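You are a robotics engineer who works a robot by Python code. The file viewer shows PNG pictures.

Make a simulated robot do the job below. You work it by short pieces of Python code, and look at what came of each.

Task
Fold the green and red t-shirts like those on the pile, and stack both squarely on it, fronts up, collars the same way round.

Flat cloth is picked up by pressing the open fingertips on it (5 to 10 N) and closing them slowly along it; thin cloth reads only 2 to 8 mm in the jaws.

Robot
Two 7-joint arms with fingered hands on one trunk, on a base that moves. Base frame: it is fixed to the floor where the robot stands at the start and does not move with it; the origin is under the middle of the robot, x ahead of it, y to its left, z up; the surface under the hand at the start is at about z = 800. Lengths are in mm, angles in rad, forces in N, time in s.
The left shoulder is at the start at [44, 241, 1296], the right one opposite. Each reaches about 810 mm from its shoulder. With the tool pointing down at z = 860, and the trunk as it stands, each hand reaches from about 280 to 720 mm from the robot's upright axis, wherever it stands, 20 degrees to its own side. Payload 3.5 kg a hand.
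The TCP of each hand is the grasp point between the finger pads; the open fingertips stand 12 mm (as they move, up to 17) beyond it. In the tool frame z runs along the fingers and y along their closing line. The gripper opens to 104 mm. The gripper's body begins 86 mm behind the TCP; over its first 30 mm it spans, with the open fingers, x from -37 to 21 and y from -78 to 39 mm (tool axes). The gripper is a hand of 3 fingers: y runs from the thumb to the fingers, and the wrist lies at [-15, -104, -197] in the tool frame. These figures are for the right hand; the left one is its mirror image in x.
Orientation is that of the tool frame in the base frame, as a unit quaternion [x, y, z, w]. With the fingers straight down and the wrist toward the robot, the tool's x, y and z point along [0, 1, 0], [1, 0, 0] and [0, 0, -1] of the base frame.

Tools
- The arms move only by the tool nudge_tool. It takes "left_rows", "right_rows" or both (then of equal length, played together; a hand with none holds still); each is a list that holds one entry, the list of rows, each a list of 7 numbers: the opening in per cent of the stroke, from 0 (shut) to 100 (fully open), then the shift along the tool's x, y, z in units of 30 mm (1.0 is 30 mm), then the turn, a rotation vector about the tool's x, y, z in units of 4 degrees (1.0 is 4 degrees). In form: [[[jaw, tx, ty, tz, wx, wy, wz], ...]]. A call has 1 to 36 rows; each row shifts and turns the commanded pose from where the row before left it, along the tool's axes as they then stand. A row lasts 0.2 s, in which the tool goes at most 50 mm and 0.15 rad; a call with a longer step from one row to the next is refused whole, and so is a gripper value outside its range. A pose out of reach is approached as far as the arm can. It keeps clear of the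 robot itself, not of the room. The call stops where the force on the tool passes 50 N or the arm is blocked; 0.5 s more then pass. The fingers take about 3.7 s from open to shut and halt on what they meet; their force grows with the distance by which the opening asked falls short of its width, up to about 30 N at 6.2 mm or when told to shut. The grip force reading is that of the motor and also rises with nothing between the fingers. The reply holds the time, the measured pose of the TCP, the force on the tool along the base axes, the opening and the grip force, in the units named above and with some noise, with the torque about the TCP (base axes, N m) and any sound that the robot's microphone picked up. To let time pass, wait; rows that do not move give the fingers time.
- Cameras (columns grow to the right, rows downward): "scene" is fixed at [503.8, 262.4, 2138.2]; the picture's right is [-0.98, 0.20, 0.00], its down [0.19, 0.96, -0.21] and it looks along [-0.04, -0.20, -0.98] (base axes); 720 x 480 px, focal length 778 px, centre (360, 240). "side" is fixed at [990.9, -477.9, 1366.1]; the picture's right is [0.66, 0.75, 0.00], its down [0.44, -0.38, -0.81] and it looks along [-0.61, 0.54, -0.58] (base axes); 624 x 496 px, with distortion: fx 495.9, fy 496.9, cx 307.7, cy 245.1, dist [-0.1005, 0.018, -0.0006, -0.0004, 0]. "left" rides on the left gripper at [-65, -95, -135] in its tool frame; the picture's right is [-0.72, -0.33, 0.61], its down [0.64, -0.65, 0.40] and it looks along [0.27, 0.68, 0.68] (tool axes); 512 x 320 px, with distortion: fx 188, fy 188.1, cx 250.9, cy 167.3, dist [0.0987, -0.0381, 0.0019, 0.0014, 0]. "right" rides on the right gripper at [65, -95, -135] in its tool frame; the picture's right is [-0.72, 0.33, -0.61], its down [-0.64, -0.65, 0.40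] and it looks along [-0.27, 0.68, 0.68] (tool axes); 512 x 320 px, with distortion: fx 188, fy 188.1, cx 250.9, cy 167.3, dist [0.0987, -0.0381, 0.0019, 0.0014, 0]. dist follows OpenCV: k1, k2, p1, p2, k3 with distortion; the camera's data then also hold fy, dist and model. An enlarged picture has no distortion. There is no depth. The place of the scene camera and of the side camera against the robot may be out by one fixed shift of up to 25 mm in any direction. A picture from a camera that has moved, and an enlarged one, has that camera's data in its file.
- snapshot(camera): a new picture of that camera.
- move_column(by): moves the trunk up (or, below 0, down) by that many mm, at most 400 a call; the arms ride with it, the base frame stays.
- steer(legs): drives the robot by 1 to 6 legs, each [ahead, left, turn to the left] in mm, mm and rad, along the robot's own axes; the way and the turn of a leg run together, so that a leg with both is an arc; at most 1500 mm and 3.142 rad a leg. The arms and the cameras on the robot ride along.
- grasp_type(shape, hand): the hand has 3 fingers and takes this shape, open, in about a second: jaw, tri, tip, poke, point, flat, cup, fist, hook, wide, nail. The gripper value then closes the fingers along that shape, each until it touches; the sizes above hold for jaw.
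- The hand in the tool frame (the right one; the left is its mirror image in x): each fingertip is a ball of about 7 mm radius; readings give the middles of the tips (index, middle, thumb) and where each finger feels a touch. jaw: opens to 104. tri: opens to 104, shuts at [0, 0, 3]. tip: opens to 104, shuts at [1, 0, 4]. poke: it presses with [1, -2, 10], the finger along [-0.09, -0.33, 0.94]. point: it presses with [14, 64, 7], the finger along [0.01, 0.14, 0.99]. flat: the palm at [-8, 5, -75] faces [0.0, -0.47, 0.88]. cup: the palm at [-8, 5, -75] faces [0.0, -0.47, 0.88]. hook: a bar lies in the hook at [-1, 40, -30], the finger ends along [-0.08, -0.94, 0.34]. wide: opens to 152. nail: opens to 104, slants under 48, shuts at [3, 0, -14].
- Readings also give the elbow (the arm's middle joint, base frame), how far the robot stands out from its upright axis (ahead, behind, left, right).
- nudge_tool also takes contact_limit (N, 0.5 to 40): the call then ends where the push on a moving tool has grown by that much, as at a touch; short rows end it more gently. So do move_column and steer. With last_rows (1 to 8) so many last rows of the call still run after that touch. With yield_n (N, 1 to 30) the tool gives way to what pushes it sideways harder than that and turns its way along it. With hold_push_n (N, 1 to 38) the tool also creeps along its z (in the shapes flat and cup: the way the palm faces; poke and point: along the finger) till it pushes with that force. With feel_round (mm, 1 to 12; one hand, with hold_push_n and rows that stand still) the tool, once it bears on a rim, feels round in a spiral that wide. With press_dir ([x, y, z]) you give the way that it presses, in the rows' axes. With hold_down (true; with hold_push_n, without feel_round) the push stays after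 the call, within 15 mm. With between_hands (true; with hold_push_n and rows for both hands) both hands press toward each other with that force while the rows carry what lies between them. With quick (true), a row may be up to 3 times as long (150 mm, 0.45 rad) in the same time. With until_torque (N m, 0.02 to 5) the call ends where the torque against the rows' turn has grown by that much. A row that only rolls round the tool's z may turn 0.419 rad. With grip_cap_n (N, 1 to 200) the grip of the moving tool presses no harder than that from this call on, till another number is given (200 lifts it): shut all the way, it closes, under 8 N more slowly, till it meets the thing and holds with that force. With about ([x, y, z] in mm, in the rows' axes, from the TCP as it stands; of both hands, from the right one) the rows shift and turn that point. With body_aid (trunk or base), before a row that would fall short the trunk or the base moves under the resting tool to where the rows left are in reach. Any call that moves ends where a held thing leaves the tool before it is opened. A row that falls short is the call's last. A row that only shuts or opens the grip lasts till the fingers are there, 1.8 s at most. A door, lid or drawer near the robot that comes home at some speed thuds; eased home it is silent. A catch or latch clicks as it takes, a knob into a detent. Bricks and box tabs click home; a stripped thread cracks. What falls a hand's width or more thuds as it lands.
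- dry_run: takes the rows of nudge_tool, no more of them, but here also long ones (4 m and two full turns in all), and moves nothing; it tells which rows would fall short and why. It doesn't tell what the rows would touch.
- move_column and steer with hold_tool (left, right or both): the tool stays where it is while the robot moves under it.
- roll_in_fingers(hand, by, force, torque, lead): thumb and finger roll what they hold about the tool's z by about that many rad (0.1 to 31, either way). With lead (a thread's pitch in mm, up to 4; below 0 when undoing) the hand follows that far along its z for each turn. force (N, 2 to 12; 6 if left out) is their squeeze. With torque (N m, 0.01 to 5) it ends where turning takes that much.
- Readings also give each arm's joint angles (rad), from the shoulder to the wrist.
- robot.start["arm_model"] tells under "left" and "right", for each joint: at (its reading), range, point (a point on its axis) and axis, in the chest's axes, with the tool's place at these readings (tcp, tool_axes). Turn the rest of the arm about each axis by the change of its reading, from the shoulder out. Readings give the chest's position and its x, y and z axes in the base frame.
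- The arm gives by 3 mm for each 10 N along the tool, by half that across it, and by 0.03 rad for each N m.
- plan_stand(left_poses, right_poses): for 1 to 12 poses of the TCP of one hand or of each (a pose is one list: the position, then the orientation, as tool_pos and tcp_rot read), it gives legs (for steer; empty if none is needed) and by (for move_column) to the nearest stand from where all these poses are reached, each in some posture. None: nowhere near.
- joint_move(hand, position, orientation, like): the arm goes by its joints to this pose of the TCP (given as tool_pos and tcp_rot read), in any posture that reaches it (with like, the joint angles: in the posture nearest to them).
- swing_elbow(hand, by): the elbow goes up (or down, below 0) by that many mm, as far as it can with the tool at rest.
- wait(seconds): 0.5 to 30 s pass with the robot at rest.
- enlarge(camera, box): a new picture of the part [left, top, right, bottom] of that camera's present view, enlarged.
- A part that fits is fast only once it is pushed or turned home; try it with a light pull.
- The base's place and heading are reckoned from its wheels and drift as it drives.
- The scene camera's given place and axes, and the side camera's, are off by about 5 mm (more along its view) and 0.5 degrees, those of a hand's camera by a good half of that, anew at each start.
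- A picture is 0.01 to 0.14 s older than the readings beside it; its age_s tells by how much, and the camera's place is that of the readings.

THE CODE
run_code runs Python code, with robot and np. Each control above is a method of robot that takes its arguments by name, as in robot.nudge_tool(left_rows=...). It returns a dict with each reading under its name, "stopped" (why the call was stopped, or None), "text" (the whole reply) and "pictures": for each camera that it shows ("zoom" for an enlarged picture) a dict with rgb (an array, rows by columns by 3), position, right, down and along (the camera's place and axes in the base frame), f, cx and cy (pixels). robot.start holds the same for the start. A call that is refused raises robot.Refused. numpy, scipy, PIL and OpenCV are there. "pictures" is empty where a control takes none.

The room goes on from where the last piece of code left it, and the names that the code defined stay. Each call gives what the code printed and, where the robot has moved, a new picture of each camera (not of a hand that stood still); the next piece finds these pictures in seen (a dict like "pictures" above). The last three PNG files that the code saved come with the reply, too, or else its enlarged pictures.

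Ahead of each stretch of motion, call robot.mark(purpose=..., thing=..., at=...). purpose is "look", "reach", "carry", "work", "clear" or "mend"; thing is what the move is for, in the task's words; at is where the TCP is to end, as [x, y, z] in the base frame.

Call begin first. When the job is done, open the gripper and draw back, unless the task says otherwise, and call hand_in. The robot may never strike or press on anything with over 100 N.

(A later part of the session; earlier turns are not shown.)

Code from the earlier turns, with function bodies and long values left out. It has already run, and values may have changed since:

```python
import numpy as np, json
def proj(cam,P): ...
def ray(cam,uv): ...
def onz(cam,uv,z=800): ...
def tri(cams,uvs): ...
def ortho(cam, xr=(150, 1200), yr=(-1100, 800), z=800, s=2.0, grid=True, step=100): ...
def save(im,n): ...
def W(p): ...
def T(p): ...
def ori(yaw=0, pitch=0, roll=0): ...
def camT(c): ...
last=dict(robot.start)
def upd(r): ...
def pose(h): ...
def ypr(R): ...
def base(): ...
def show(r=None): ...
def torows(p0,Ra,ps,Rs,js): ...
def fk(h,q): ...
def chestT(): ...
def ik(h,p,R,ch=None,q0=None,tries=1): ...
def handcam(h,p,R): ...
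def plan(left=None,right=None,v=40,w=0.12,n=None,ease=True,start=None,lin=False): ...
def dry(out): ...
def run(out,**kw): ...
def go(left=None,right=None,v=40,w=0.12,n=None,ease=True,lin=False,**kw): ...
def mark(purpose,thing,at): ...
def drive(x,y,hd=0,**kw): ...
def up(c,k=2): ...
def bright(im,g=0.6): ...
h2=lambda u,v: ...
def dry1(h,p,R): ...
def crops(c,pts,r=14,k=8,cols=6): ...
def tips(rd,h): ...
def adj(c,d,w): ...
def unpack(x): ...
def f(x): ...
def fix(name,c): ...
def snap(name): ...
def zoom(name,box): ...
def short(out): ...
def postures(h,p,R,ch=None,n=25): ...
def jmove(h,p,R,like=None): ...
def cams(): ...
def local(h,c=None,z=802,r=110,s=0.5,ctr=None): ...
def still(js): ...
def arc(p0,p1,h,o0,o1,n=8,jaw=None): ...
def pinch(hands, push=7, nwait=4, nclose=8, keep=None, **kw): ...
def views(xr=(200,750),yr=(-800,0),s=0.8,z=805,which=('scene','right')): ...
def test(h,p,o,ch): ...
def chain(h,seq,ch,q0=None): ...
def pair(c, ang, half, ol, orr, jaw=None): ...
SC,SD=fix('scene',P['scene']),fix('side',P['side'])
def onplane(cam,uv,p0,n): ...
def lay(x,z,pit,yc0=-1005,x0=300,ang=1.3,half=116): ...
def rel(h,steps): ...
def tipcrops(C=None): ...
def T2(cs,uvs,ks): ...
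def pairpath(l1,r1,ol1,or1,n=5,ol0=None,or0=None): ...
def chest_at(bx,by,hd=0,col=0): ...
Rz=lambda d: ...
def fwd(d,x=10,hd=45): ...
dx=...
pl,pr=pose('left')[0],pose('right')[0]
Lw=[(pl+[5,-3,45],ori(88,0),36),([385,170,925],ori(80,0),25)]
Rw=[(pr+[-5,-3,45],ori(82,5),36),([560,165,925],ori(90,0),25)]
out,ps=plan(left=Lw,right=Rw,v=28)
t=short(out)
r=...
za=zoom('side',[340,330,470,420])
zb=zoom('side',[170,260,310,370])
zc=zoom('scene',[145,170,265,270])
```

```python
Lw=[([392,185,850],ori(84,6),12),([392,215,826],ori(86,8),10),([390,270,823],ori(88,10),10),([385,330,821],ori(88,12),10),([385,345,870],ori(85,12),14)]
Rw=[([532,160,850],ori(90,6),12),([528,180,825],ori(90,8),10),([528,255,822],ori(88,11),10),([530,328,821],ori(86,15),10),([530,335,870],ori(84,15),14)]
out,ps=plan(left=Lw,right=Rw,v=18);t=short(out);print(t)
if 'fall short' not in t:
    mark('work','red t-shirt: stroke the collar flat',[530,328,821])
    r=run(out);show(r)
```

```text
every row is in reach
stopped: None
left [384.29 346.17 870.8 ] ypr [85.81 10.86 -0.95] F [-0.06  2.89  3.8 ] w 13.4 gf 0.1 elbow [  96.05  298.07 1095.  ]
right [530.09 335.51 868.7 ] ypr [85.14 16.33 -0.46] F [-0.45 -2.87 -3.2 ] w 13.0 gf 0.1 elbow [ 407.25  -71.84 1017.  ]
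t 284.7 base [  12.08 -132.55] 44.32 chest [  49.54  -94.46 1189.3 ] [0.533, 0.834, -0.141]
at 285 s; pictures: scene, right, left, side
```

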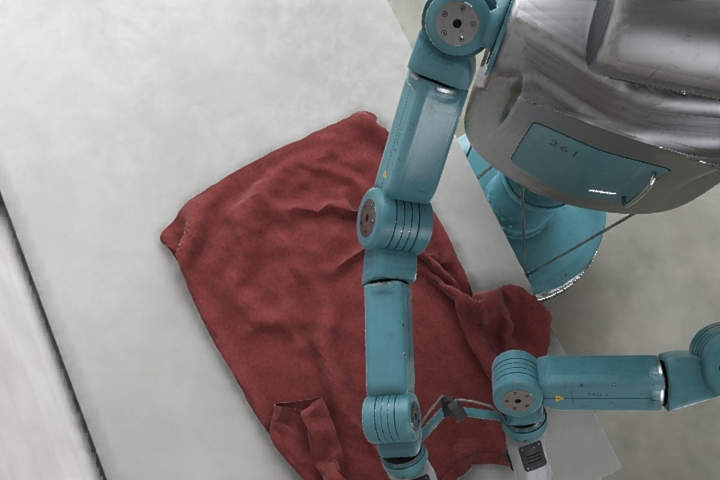

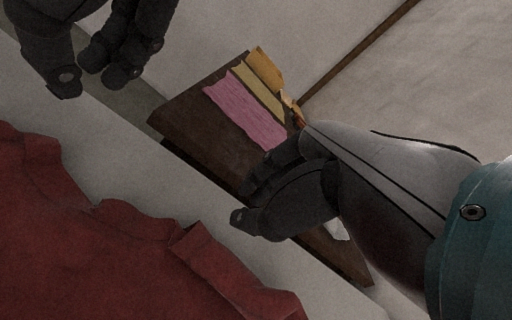

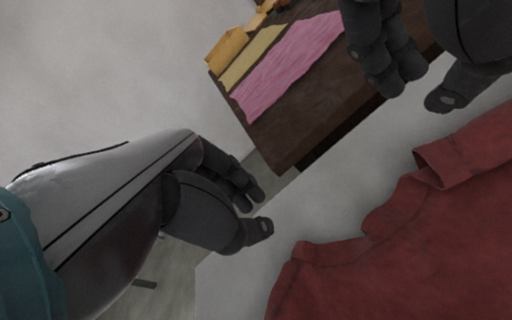

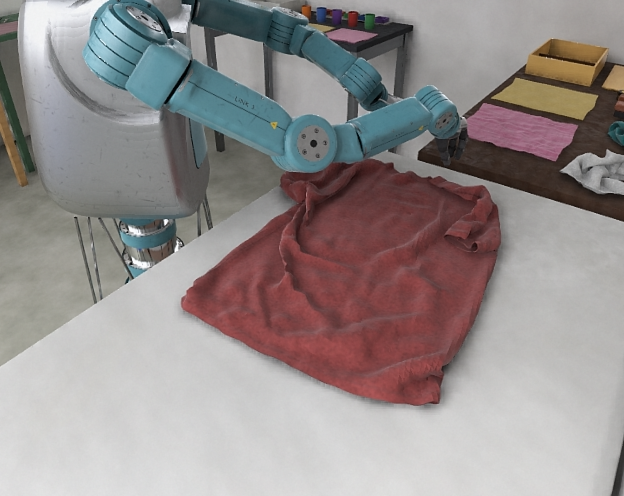

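```python
mark('reach','red t-shirt: hem corners',[740,-245,815])
out,ps=plan(left=[([335,330,900],ori(75,8),25),([290,330,970],ori(48,0),45)],right=[([545,305,900],ori(84,10),25),([440,150,970],ori(82,0),45)],v=32)
t=short(out);print(t)
if 'fall short' not in t:
    r=run(out);show(r)
    r=drive(8,-30,-45);show(r)
    save(bright(ortho(snap('scene'),(100,900),(-500,420),z=805,s=1.0,step=50),0.7),'s1.png')
```

```text
every row is in reach
stopped: None
left [290.74 327.91 969.9 ] ypr [47.54  0.18  1.11] F [-0.01 -0.51  0.4 ] w 45.4 gf 0.2 elbow [ -37.87  385.21 1157.  ]
right [437.86 153.83 976.8 ] ypr [81.1  -1.25  0.39] F [ 0.44 -0.31 -0.5 ] w 44.6 gf 0.0 elbow [ 449.49 -160.52  995.  ]
t 287.4 base [  12.08 -132.55] 44.32 chest [  49.68  -94.29 1188.4 ] [0.533, 0.834, -0.142]
stopped: None
left [ 462.36 -310.69  969.8 ] ypr [-43.17   0.17   1.22] F [ 0.36  0.23 -0.3 ] w 45.4 gf 0.2 elbow [ 524.12   17.3  1157.  ]
right [ 286.52 -455.15  977.2 ] ypr [-9.58 -1.28  0.52] F [-0.16 -0.68 -0.5 ] w 44.6 gf 0.2 elbow [ -28.06 -462.43  995.  ]
t 291.5 base [  8.41 -28.19] -46.2 chest [  43.89  -63.62 1188.4 ] [0.827, -0.544, -0.142]
at 291 s; pictures: scene, right, left, side, s1.png
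```

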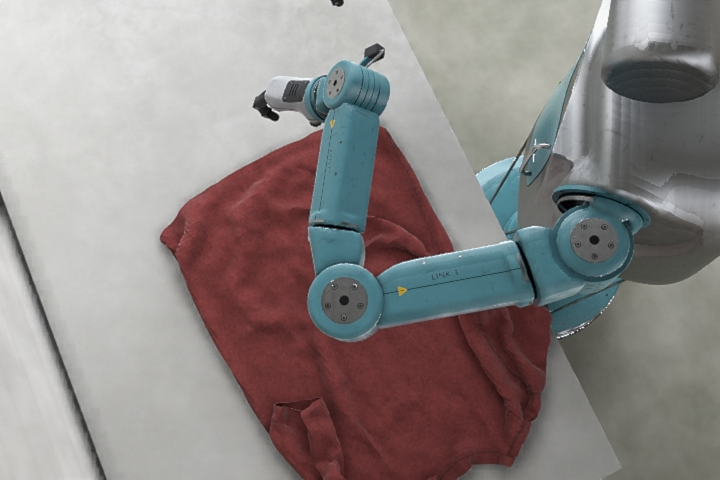

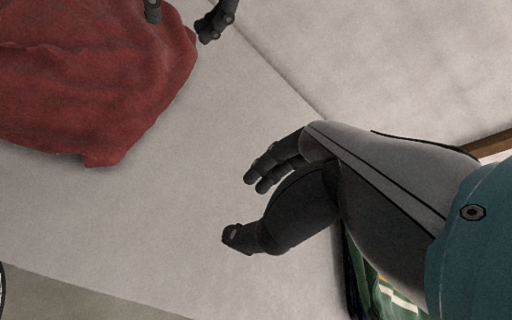

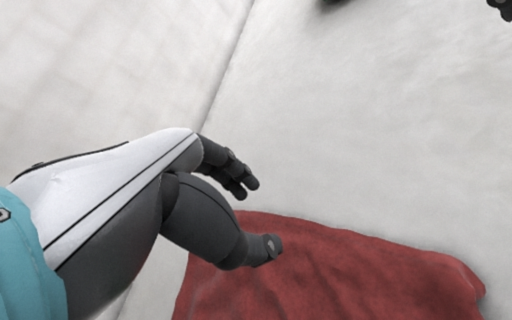

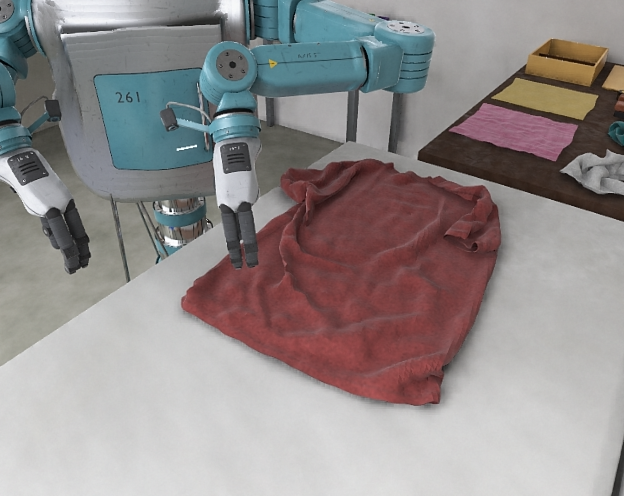

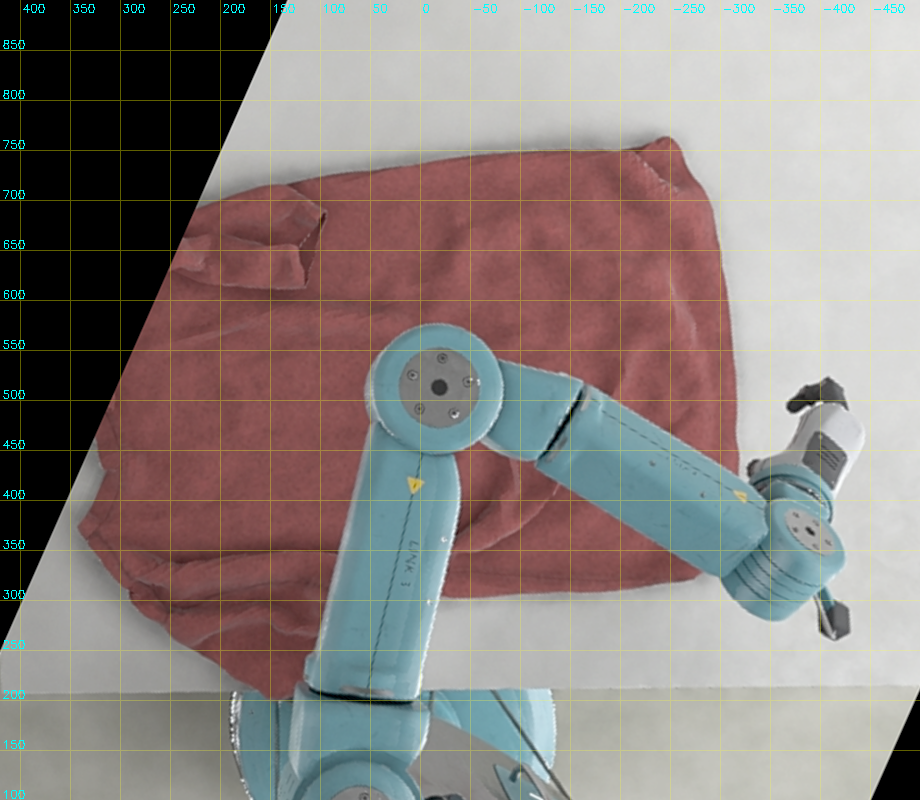

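```python
C=cams()
print('near corner hand',onz(C['right'],np.array([115,165.]),803),onz(C['left'],np.array([485,290.]),803),'fixed',onz(SD,np.array([183,306.]),803))
gl=np.array([733.,-232,0]);gr=np.array([358.,-298,0])
out,ps=plan(left=[([660,-250,920],ori(-35,0),46),(gl+[0,0,862],ori(-30,2),46)],right=[([340,-335,920],ori(2,0),44),(gr+[0,0,862],ori(8,2),44)],v=34)
t=short(out);print(t)
if 'fall short' not in t:
    r=run(out);show(r)
    save(np.hstack([local('left',z=806),local('right',z=806)]),'s1.png')
```

```text
near corner hand [ 339.34 -328.41  803.  ] [ 317.34 -302.59  803.  ] fixed [ 342.71 -314.15  803.  ]
every row is in reach
stopped: None
left [ 733.28 -232.06  861.8 ] ypr [-30.     2.06  -0.1 ] F [ 0.08 -0.12  0.2 ] w 46.4 gf 0.0 elbow [ 526.73   82.36 1120.  ]
right [ 358.79 -297.92  862.  ] ypr [ 7.86  1.78 -0.16] F [ 0.27 -0.16  0.2 ] w 44.6 gf 0.0 elbow [   1.47 -409.69  961.  ]
t 294.6 base [  8.39 -28.29] -46.2 chest [  43.94  -63.42 1188.7 ] [0.828, -0.543, -0.142]
at 295 s; pictures: scene, right, left, side, s1.png
```

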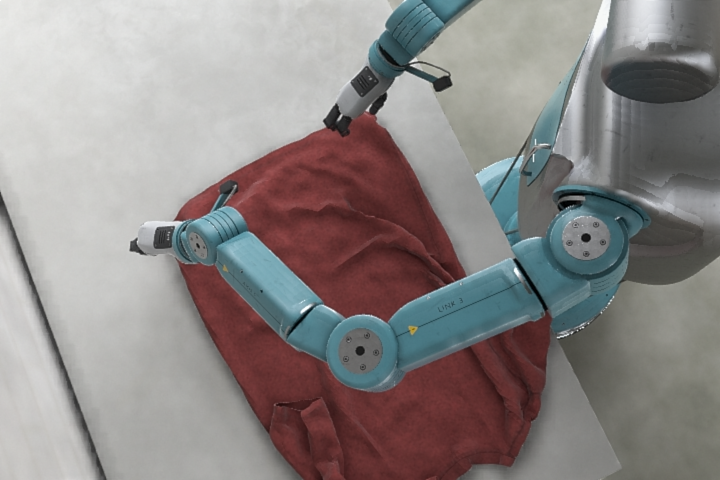

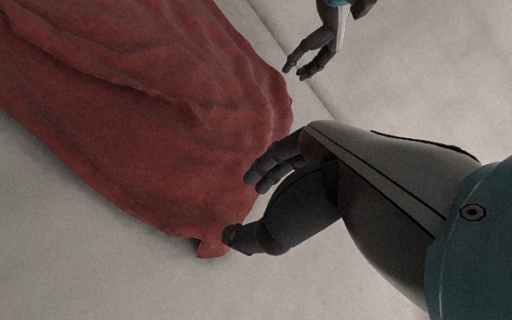

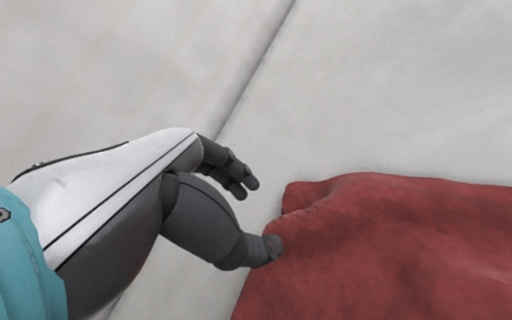

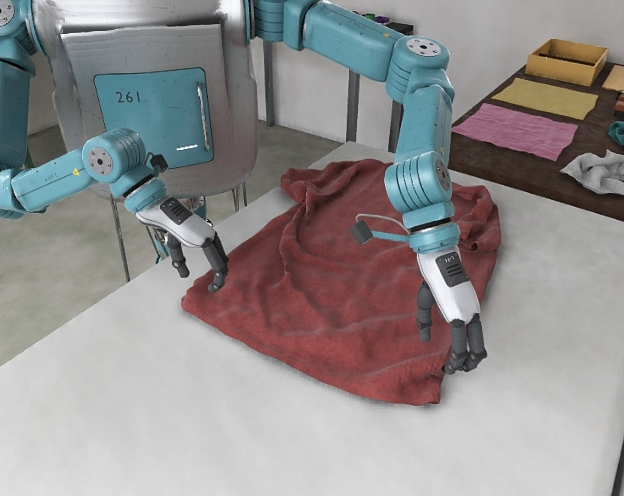

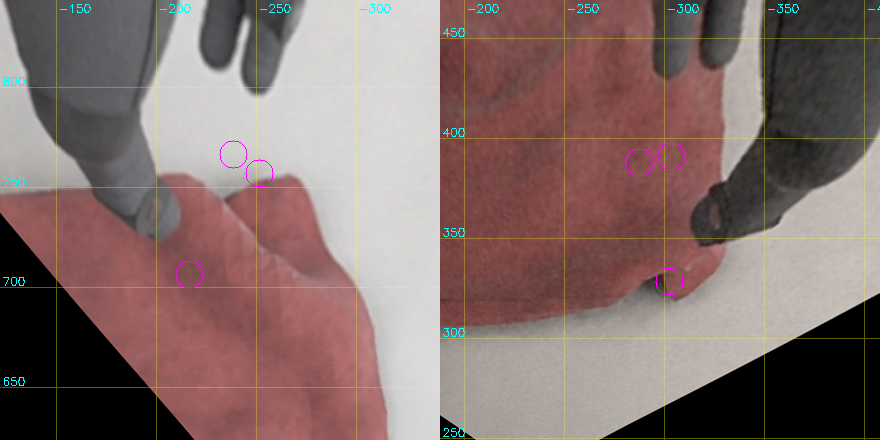

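```python
gl=np.array([737.,-258,0]);gr=np.array([349.,-305,0])
r=go(left=[(gl+[0,0,840],ori(-30,2),46),(gl+[0,0,818],ori(-30,1),46)],right=[(gr+[0,0,840],ori(8,2),44),(gr+[0,0,818],ori(8,3),44)],v=15)
r=pinch(['left','right'],push=7,nwait=6,nclose=9,grip_cap_n=20);print(last['left_fingertips'],last['right_fingertips'])
a=zoom('left',[200,140,340,260]);b=zoom('right',[170,150,310,270]);save(bright(np.hstack([a['rgb'],b['rgb']]),0.55),'s2.png')
```

```text
stopped: None
left [ 736.53 -259.06  813.  ] ypr [-30.     0.69  -0.22] F [0.3  0.85 6.4 ] w 47.0 gf 0.0 elbow [ 515.03   35.8  1094.  ]
right [ 349.33 -304.27  812.9 ] ypr [8.2  2.76 0.23] F [-0.6  -0.38  7.2 ] w 45.8 gf 0.0 elbow [ -25.07 -404.63  946.  ]
t 297.8 base [  8.39 -28.29] -46.2 chest [  43.03  -62.91 1188.8 ] [0.828, -0.543, -0.141]
stopped: None
left [ 737.14 -259.1   811.2 ] ypr [-30.     1.05   0.08] F [-0.29  1.4   7.6 ] w 8.2 gf 20.3 elbow [ 513.83   35.05 1092.  ]
right [ 350.65 -303.44  810.6 ] ypr [8.27 3.72 0.05] F [0.81 0.84 6.5 ] w 10.1 gf 19.9 elbow [ -27.99 -403.96  944.  ]
t 303.8 base [  8.39 -28.29] -46.2 chest [  42.98  -62.69 1188.7 ] [0.828, -0.543, -0.141]
[[-5.5, 9.5, 2.7], [11.4, 10.2, 3.0], [-1.6, -6.2, 1.2]] [[5.5, 10.8, 3.3], [-11.2, 10.7, 3.1], [1.0, -4.5, 0.7]]
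at 304 s; pictures: scene, right, left, side, s2.png
```

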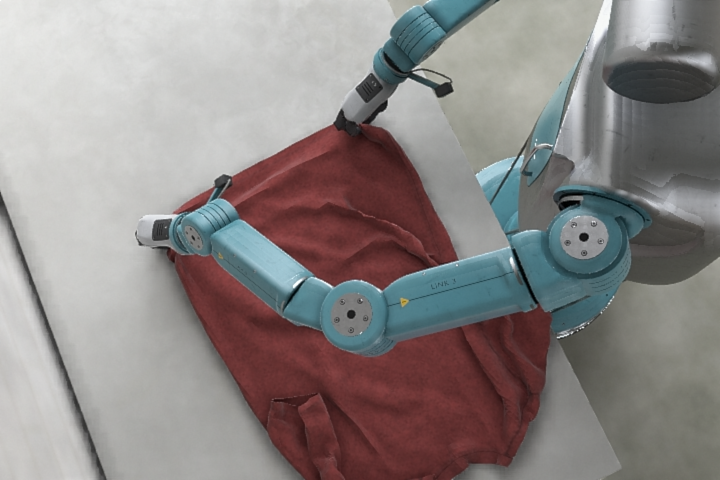

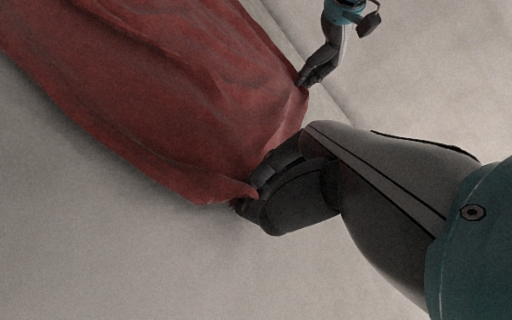

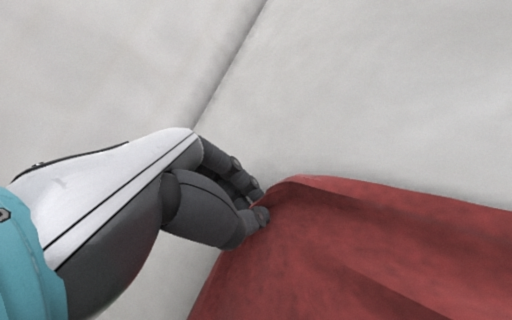

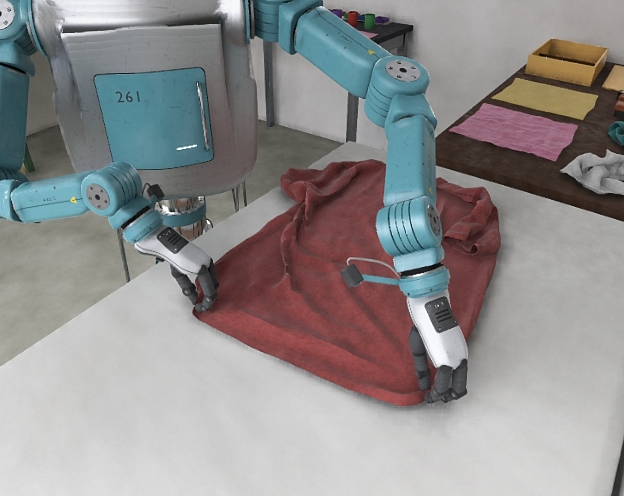

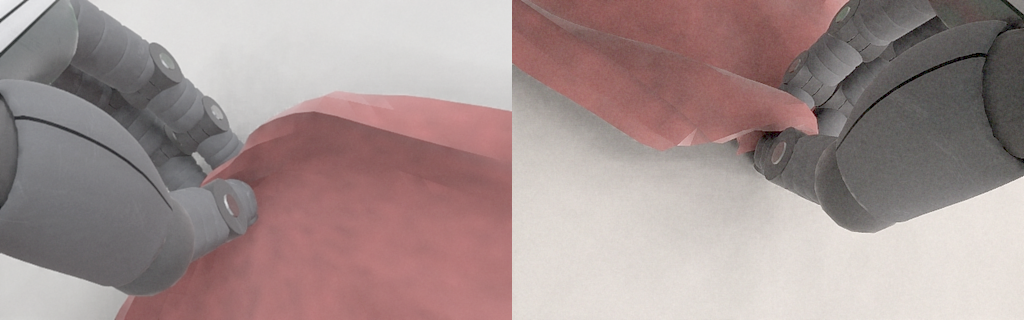

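```python
mark('work','red t-shirt: shake out the lower part and lay it straight',[665,-500,830])
Lw=[([725,-265,880],ori(-32,4),0),([690,-285,1020],ori(-36,10),0),([668,-295,1150],ori(-40,16),0)]
Rw=[([336,-302,880],ori(4,4),0),([299,-300,1020],ori(-4,8),0),([275,-298,1150],ori(-12,12),0)]
out,ps=plan(left=Lw,right=Rw,v=30);t=short(out);print(t)
if 'fall short' in t:
    Lw=Lw[:2]+[([680,-310,1120],ori(-40,16),0)];Rw=Rw[:2]+[([287,-313,1120],ori(-12,16),0)]
    out,ps=plan(left=Lw,right=Rw,v=30);t=short(out);print(t)
if 'fall short' not in t:
    r=run(out);show(r);print(last['left_fingertips'],last['right_fingertips'])
```

```text
every row is in reach
stopped: None
left [ 667.95 -294.64 1146.  ] ypr [-39.75  15.85   0.11] F [-0.91 -0.41  0.3 ] w 7.6 gf 20.1 elbow [ 532.88   77.87 1214.1 ]
right [ 277.41 -299.37 1146.1 ] ypr [-11.99  11.52  -0.26] F [ 0.89  0.31 -0.7 ] w 7.8 gf 20.2 elbow [  35.64 -506.78 1182.  ]
t 307.1 base [  8.39 -28.29] -46.2 chest [  44.11  -63.57 1188.2 ] [0.828, -0.543, -0.142]
[[-5.9, 10.0, 2.5], [10.7, 9.4, 2.8], [-1.4, -4.1, 0.5]] [[6.0, 11.5, 2.8], [-11.1, 10.0, 3.4], [0.8, -2.8, 0.9]]
at 307 s; pictures: scene, right, left, side
```

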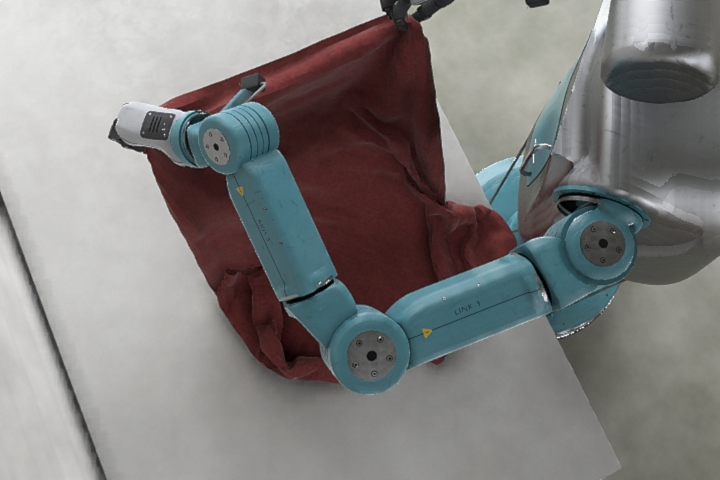

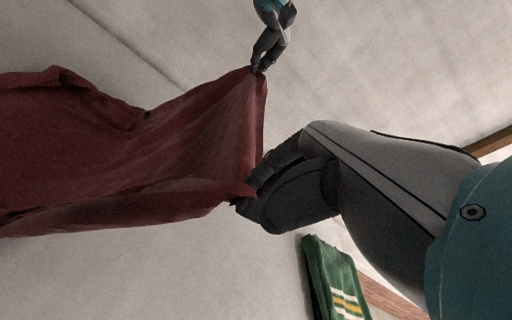

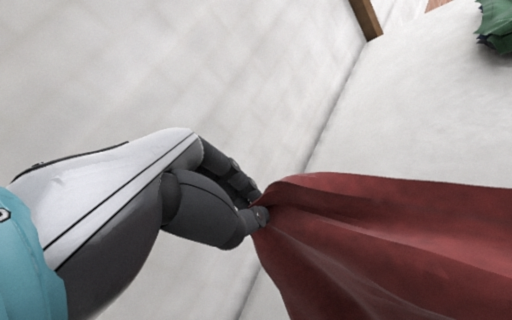

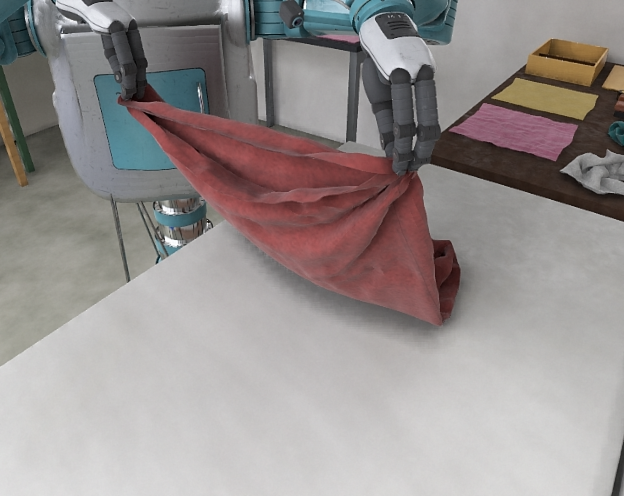

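```python
r=fwd(-150,8,-45);show(r)
pl,pr=pose('left')[0],pose('right')[0];print(pl,pr)
Lw=[([672,pl[1]-15,1040],ori(-38,10),0),([673,pl[1]-30,930],ori(-34,5),0)]
Rw=[([270,pl[1]-15,1040],ori(-6,8),0),([269,pl[1]-30,930],ori(0,4),0)]
out,ps=plan(left=Lw,right=Rw,v=26);t=short(out);print(t)
if 'fall short' not in t:
    r=run(out);show(r);r=fwd(-70,8,-45)
    pl,pr=pose('left')[0],pose('right')[0]
    out,ps=plan(left=[([673,pl[1]-22,832],ori(-32,2),0)],right=[([269,pl[1]-22,832],ori(2,2),0)],v=22);t=short(out);print(t)
    if 'fall short' not in t: r=run(out)
    show(r);print(last['left_fingertips'],last['right_fingertips'])
    save(bright(ortho(snap('scene'),(100,900),(-620,300),z=805,s=1.0,step=50),0.7),'s1.png')
```

```text
stopped: None
left [ 673.83 -429.15 1146.2 ] ypr [-38.9   15.85  -0.01] F [-0.55 -0.59  0.2 ] w 7.6 gf 20.0 elbow [ 529.25  -58.77 1214.  ]
right [ 282.96 -442.95 1145.6 ] ypr [-10.71  11.52  -0.06] F [ 0.04  0.61 -0.3 ] w 7.8 gf 20.1 elbow [  45.81 -654.8  1181.  ]
t 309.7 base [   5.69 -177.87] -45.11 chest [  44.38 -212.29 1188.3 ] [0.839, -0.524, -0.142]
[ 673.83 -429.15 1146.2 ] [ 282.96 -442.95 1145.6 ]
every row is in reach
stopped: None
left [ 672.81 -457.75  930.2 ] ypr [-34.04   5.12  -0.04] F [-0.7   0.06  0.1 ] w 7.4 gf 20.2 elbow [ 522.12 -103.3  1132.  ]
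right [ 269.48 -459.24  930.5 ] ypr [ 0.    4.06 -0.13] F [ 0.88 -0.2  -0.5 ] w 7.8 gf 19.9 elbow [ -44.72 -664.82 1061.  ]
t 313.2 base [   5.68 -178.38] -45.11 chest [  44.23 -212.05 1188.5 ] [0.84, -0.524, -0.142]
every row is in reach
stopped: None
left [ 672.26 -547.4   832.6 ] ypr [-32.29   2.2    0.13] F [-1.08 -0.68  0.6 ] w 7.4 gf 19.9 elbow [ 501.74 -214.56 1087.  ]
right [ 269.33 -547.13  831.9 ] ypr [2.04 2.15 0.21] F [ 0.51 -0.01 -0.1 ] w 7.8 gf 19.0 elbow [ -75.89 -720.26 1026.  ]
t 316.4 base [  13.08 -246.77] -44.94 chest [  46.56 -280.6  1188.6 ] [0.84, -0.523, -0.142]
[[-5.9, 10.0, 2.5], [10.7, 9.4, 2.8], [-0.7, -6.3, 0.4]] [[5.4, 11.2, 1.9], [-11.1, 10.0, 3.4], [0.8, -2.8, 0.9]]
at 316 s; pictures: scene, right, left, side, s1.png
```

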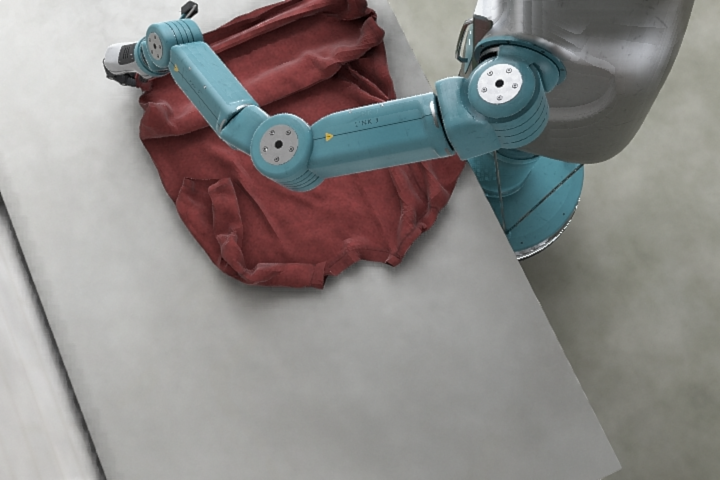

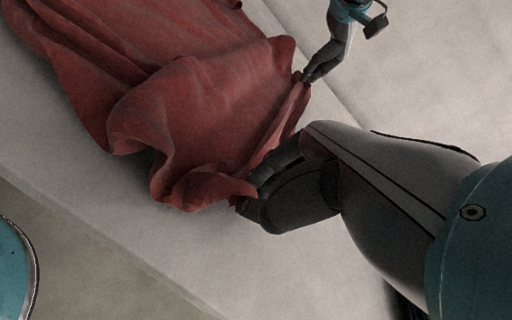

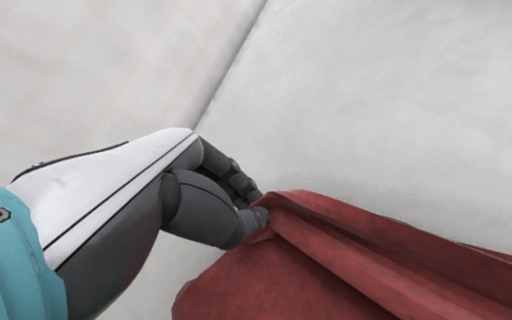

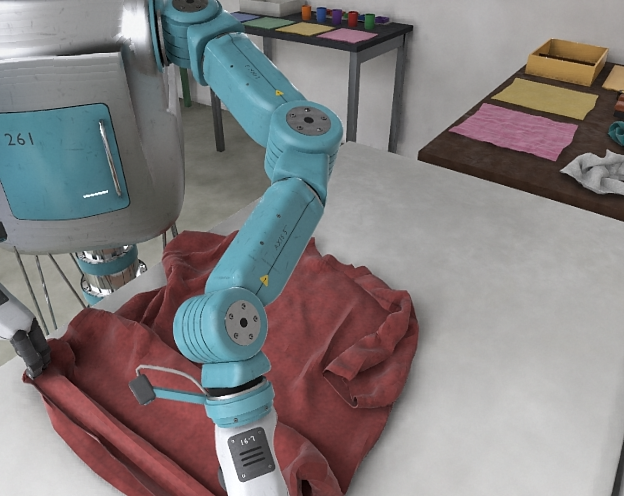

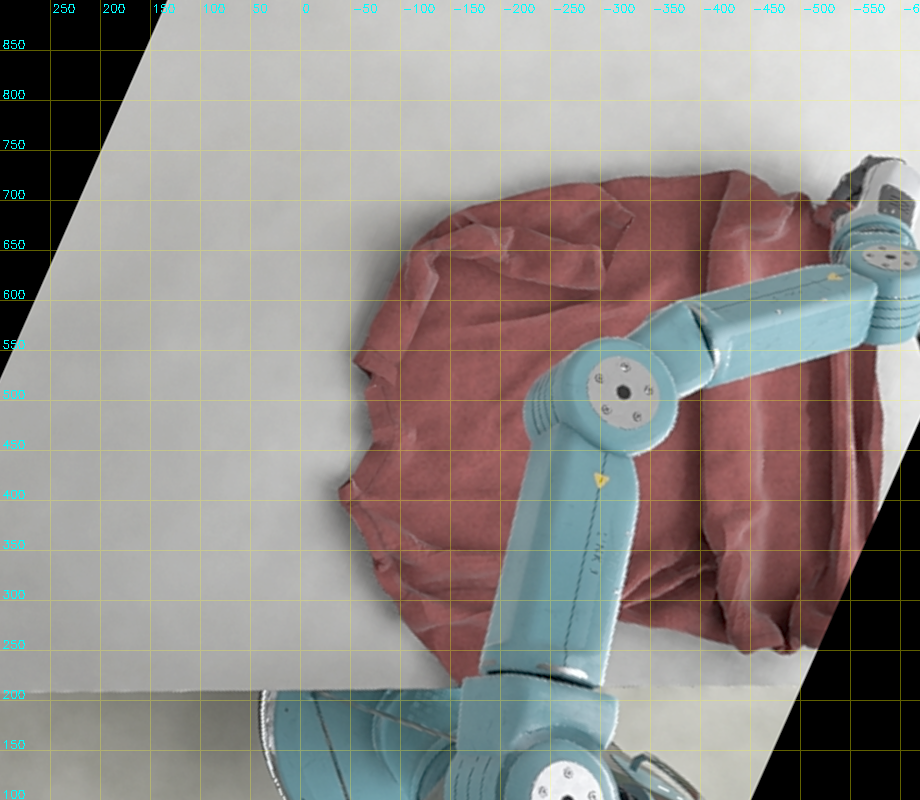

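```python
show()
mark('work','red t-shirt: draw it straight',[672,-715,832])
r=fwd(-168,10,-45);show(r);print(last['left_fingertips'],last['right_fingertips'])
save(bright(ortho(snap('scene'),(100,900),(-800,120),z=805,s=1.0,step=50),0.7),'s1.png')
```

```text
left [ 672.26 -547.4   832.6 ] ypr [-32.29   2.2    0.13] F [-1.08 -0.68  0.6 ] w 7.4 gf 19.9 elbow [ 501.74 -214.56 1087.  ]
right [ 269.33 -547.13  831.9 ] ypr [2.04 2.15 0.21] F [ 0.51 -0.01 -0.1 ] w 7.8 gf 19.0 elbow [ -75.89 -720.26 1026.  ]
t 316.4 base [  13.08 -246.77] -44.94 chest [  46.56 -280.6  1188.6 ] [0.84, -0.523, -0.142]
stopped: None
left [ 669.24 -714.04  832.3 ] ypr [-32.29   2.29   0.06] F [-1.55 -0.05  0.2 ] w 7.4 gf 20.5 elbow [ 498.45 -381.04 1087.  ]
right [ 266.09 -713.42  832.2 ] ypr [2.04 2.22 0.12] F [ 1.12 -0.46  0.  ] w 7.8 gf 19.7 elbow [ -79.18 -886.73 1026.  ]
t 318.2 base [   8.65 -410.62] -44.89 chest [  43.37 -447.1  1188.5 ] [0.84, -0.523, -0.142]
[[-5.9, 10.0, 2.5], [10.7, 9.4, 2.8], [-0.7, -6.3, 0.4]] [[6.2, 10.6, 2.8], [-11.1, 10.0, 3.4], [0.8, -2.8, 0.9]]
at 318 s; pictures: scene, right, left, side, s1.png
```

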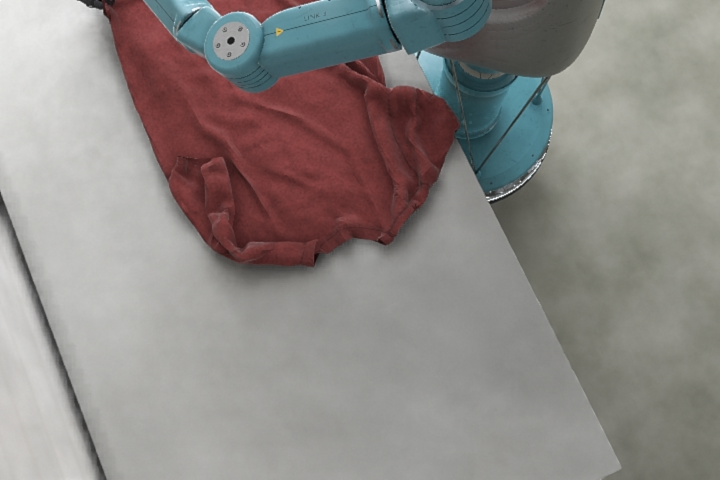

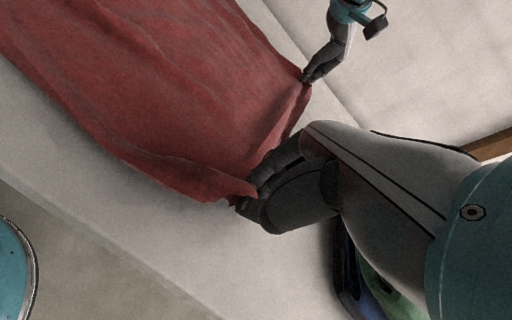

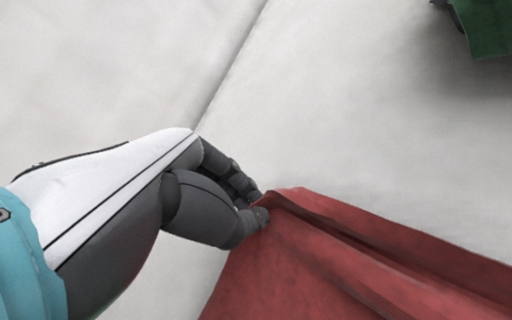

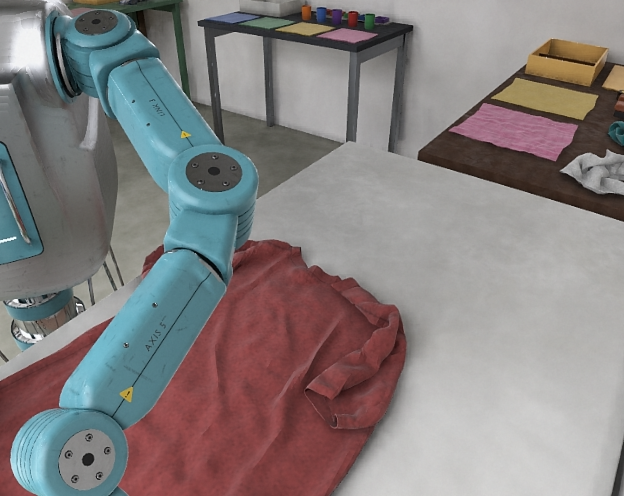

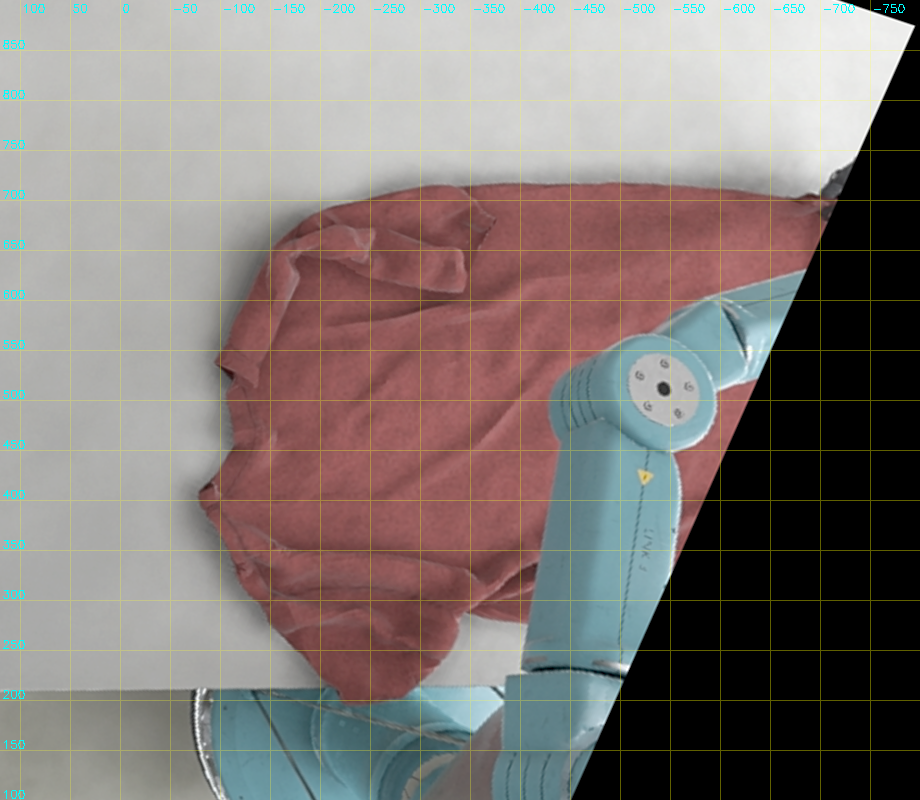

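```python
mark('clear','red t-shirt: far hem corner',[470,-540,960])
pl=pose('left')[0]
r=go(left=[(pl+[0,0,-9],ori(-32,0),34)],n=6,ease=False);show(r)
out,ps=plan(left=[(pl+[4,-3,35],ori(-32,0),42),([590,-620,930],ori(-40,0),44),([470,-535,950],ori(-45,0),44)],v=34);t=short(out);print(t)
if 'fall short' not in t:
    r=run(out);show(r)
    mark('reach','red t-shirt: near sleeve',[240,-240,815])
    r=drive(-160,-470,0,hold_tool='right');show(r)
    save(bright(ortho(snap('scene'),(100,900),(-800,120),z=805,s=1.0,step=50),0.7),'s1.png')
```

```text
stopped: None
left [ 669.35 -714.47  823.3 ] ypr [-31.88   0.03  -0.16] F [-0.27  0.16  0.4 ] w 35.0 gf 0.0 elbow [ 494.26 -390.34 1085.  ]
right [ 265.82 -713.66  832.3 ] ypr [ 2.04  2.2  -0.04] F [-0.26 -0.25  0.1 ] w 7.8 gf 20.4 elbow [ -79.18 -886.73 1026.  ]
t 319.9 base [   8.63 -411.13] -44.89 chest [  43.33 -447.3  1188.5 ] [0.84, -0.523, -0.142]
every row is in reach
stopped: None
left [ 470.73 -534.12  950.5 ] ypr [-45.02   0.26  -0.01] F [ 0.31  0.03 -0.4 ] w 44.9 gf 0.1 elbow [ 508.75 -188.47 1144.  ]
right [ 265.92 -713.69  832.3 ] ypr [ 2.04  2.2  -0.04] F [-0.25 -0.66 -0.3 ] w 7.8 gf 19.9 elbow [ -79.18 -886.73 1026.  ]
t 322.8 base [   8.63 -411.13] -44.89 chest [  43.3 -447.4 1188.7] [0.84, -0.523, -0.142]
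stopped: None
left [ 251.47 -224.58  950.4 ] ypr [ 0.57  0.16 -0.02] F [0.02 0.1  0.1 ] w 44.9 gf 0.0 elbow [  31.87   45.02 1144.  ]
right [ 270.41 -707.53  832.7 ] ypr [ 3.03  2.2  -0.06] F [-0.26 -0.25  0.  ] w 7.8 gf 20.0 elbow [  22.12 -968.44 1072.  ]
t 329.7 base [-159.83 -468.43] 0.78 chest [-109.42 -468.7  1188.7 ] [0.962, 0.234, -0.141]
at 330 s; pictures: scene, right, left, side, s1.png
```

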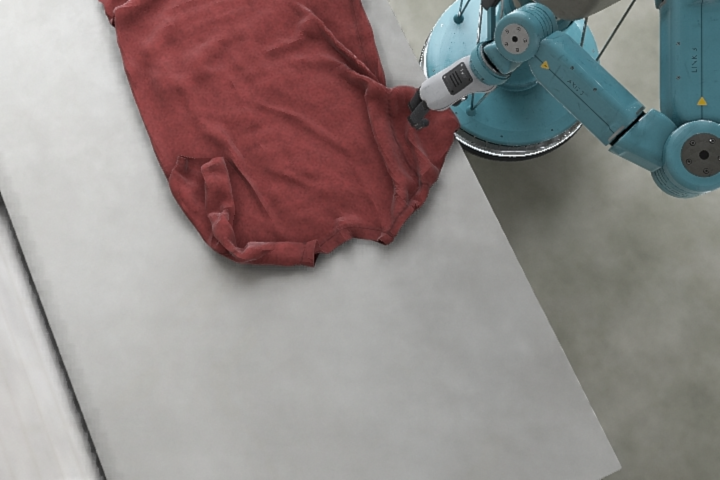

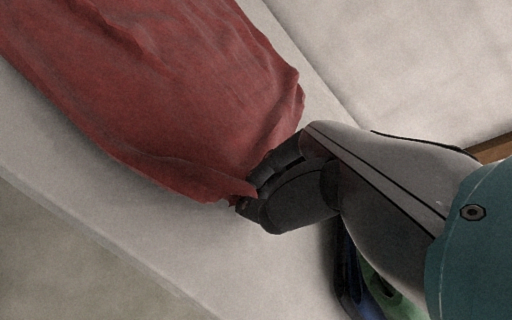

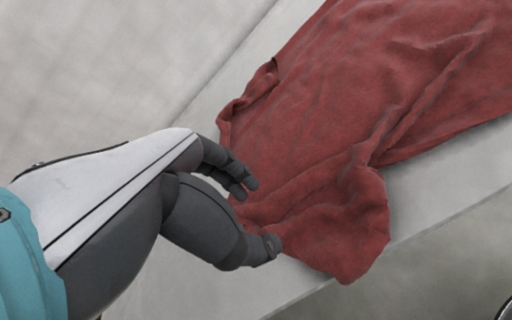

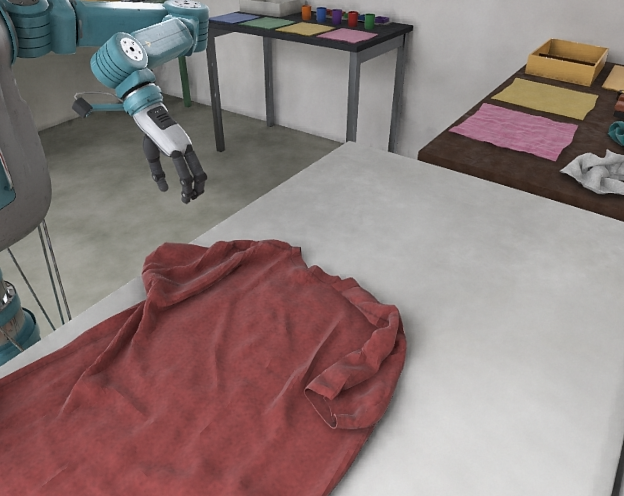

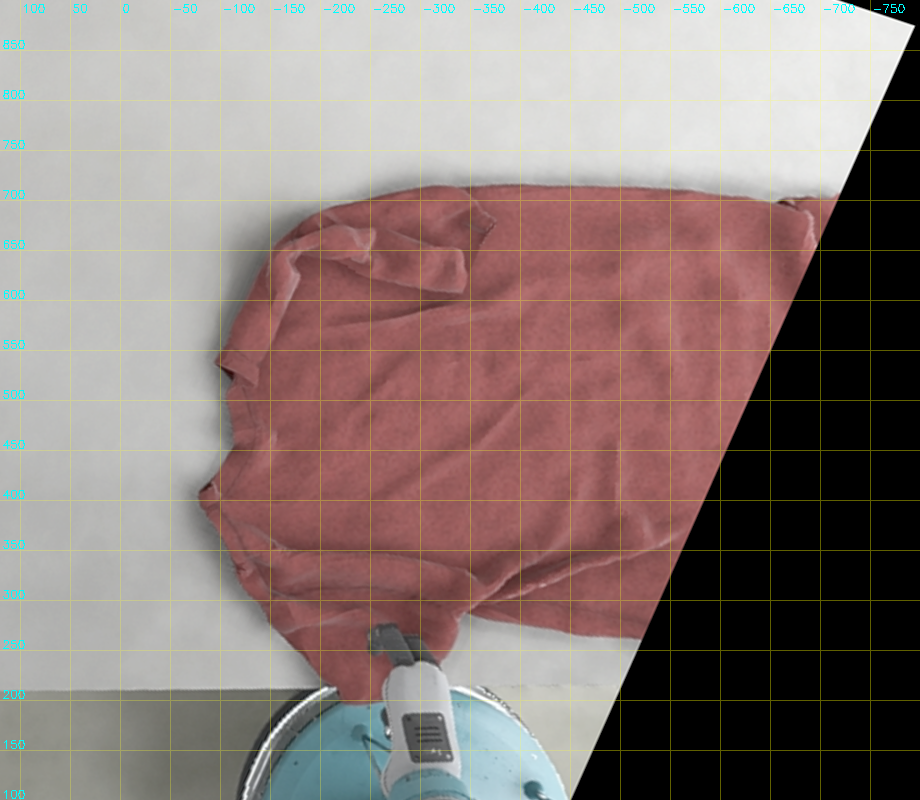

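```python
zl=zoom('left',[260,140,420,300]);save(bright(up(zl,2),0.6),'s1.png')
zd=zoom('side',[125,225,265,325]);save(bright(up(zd,1.6),0.6),'s2.png')
save(np.hstack([bright(ortho(snap(h),(150,450),(-400,-80),z=808,s=0.5,step=50),0.6) for h in('left','scene')]),'s3.png')
```

```text
at 330 s; pictures: s1.png, s2.png, s3.png
```

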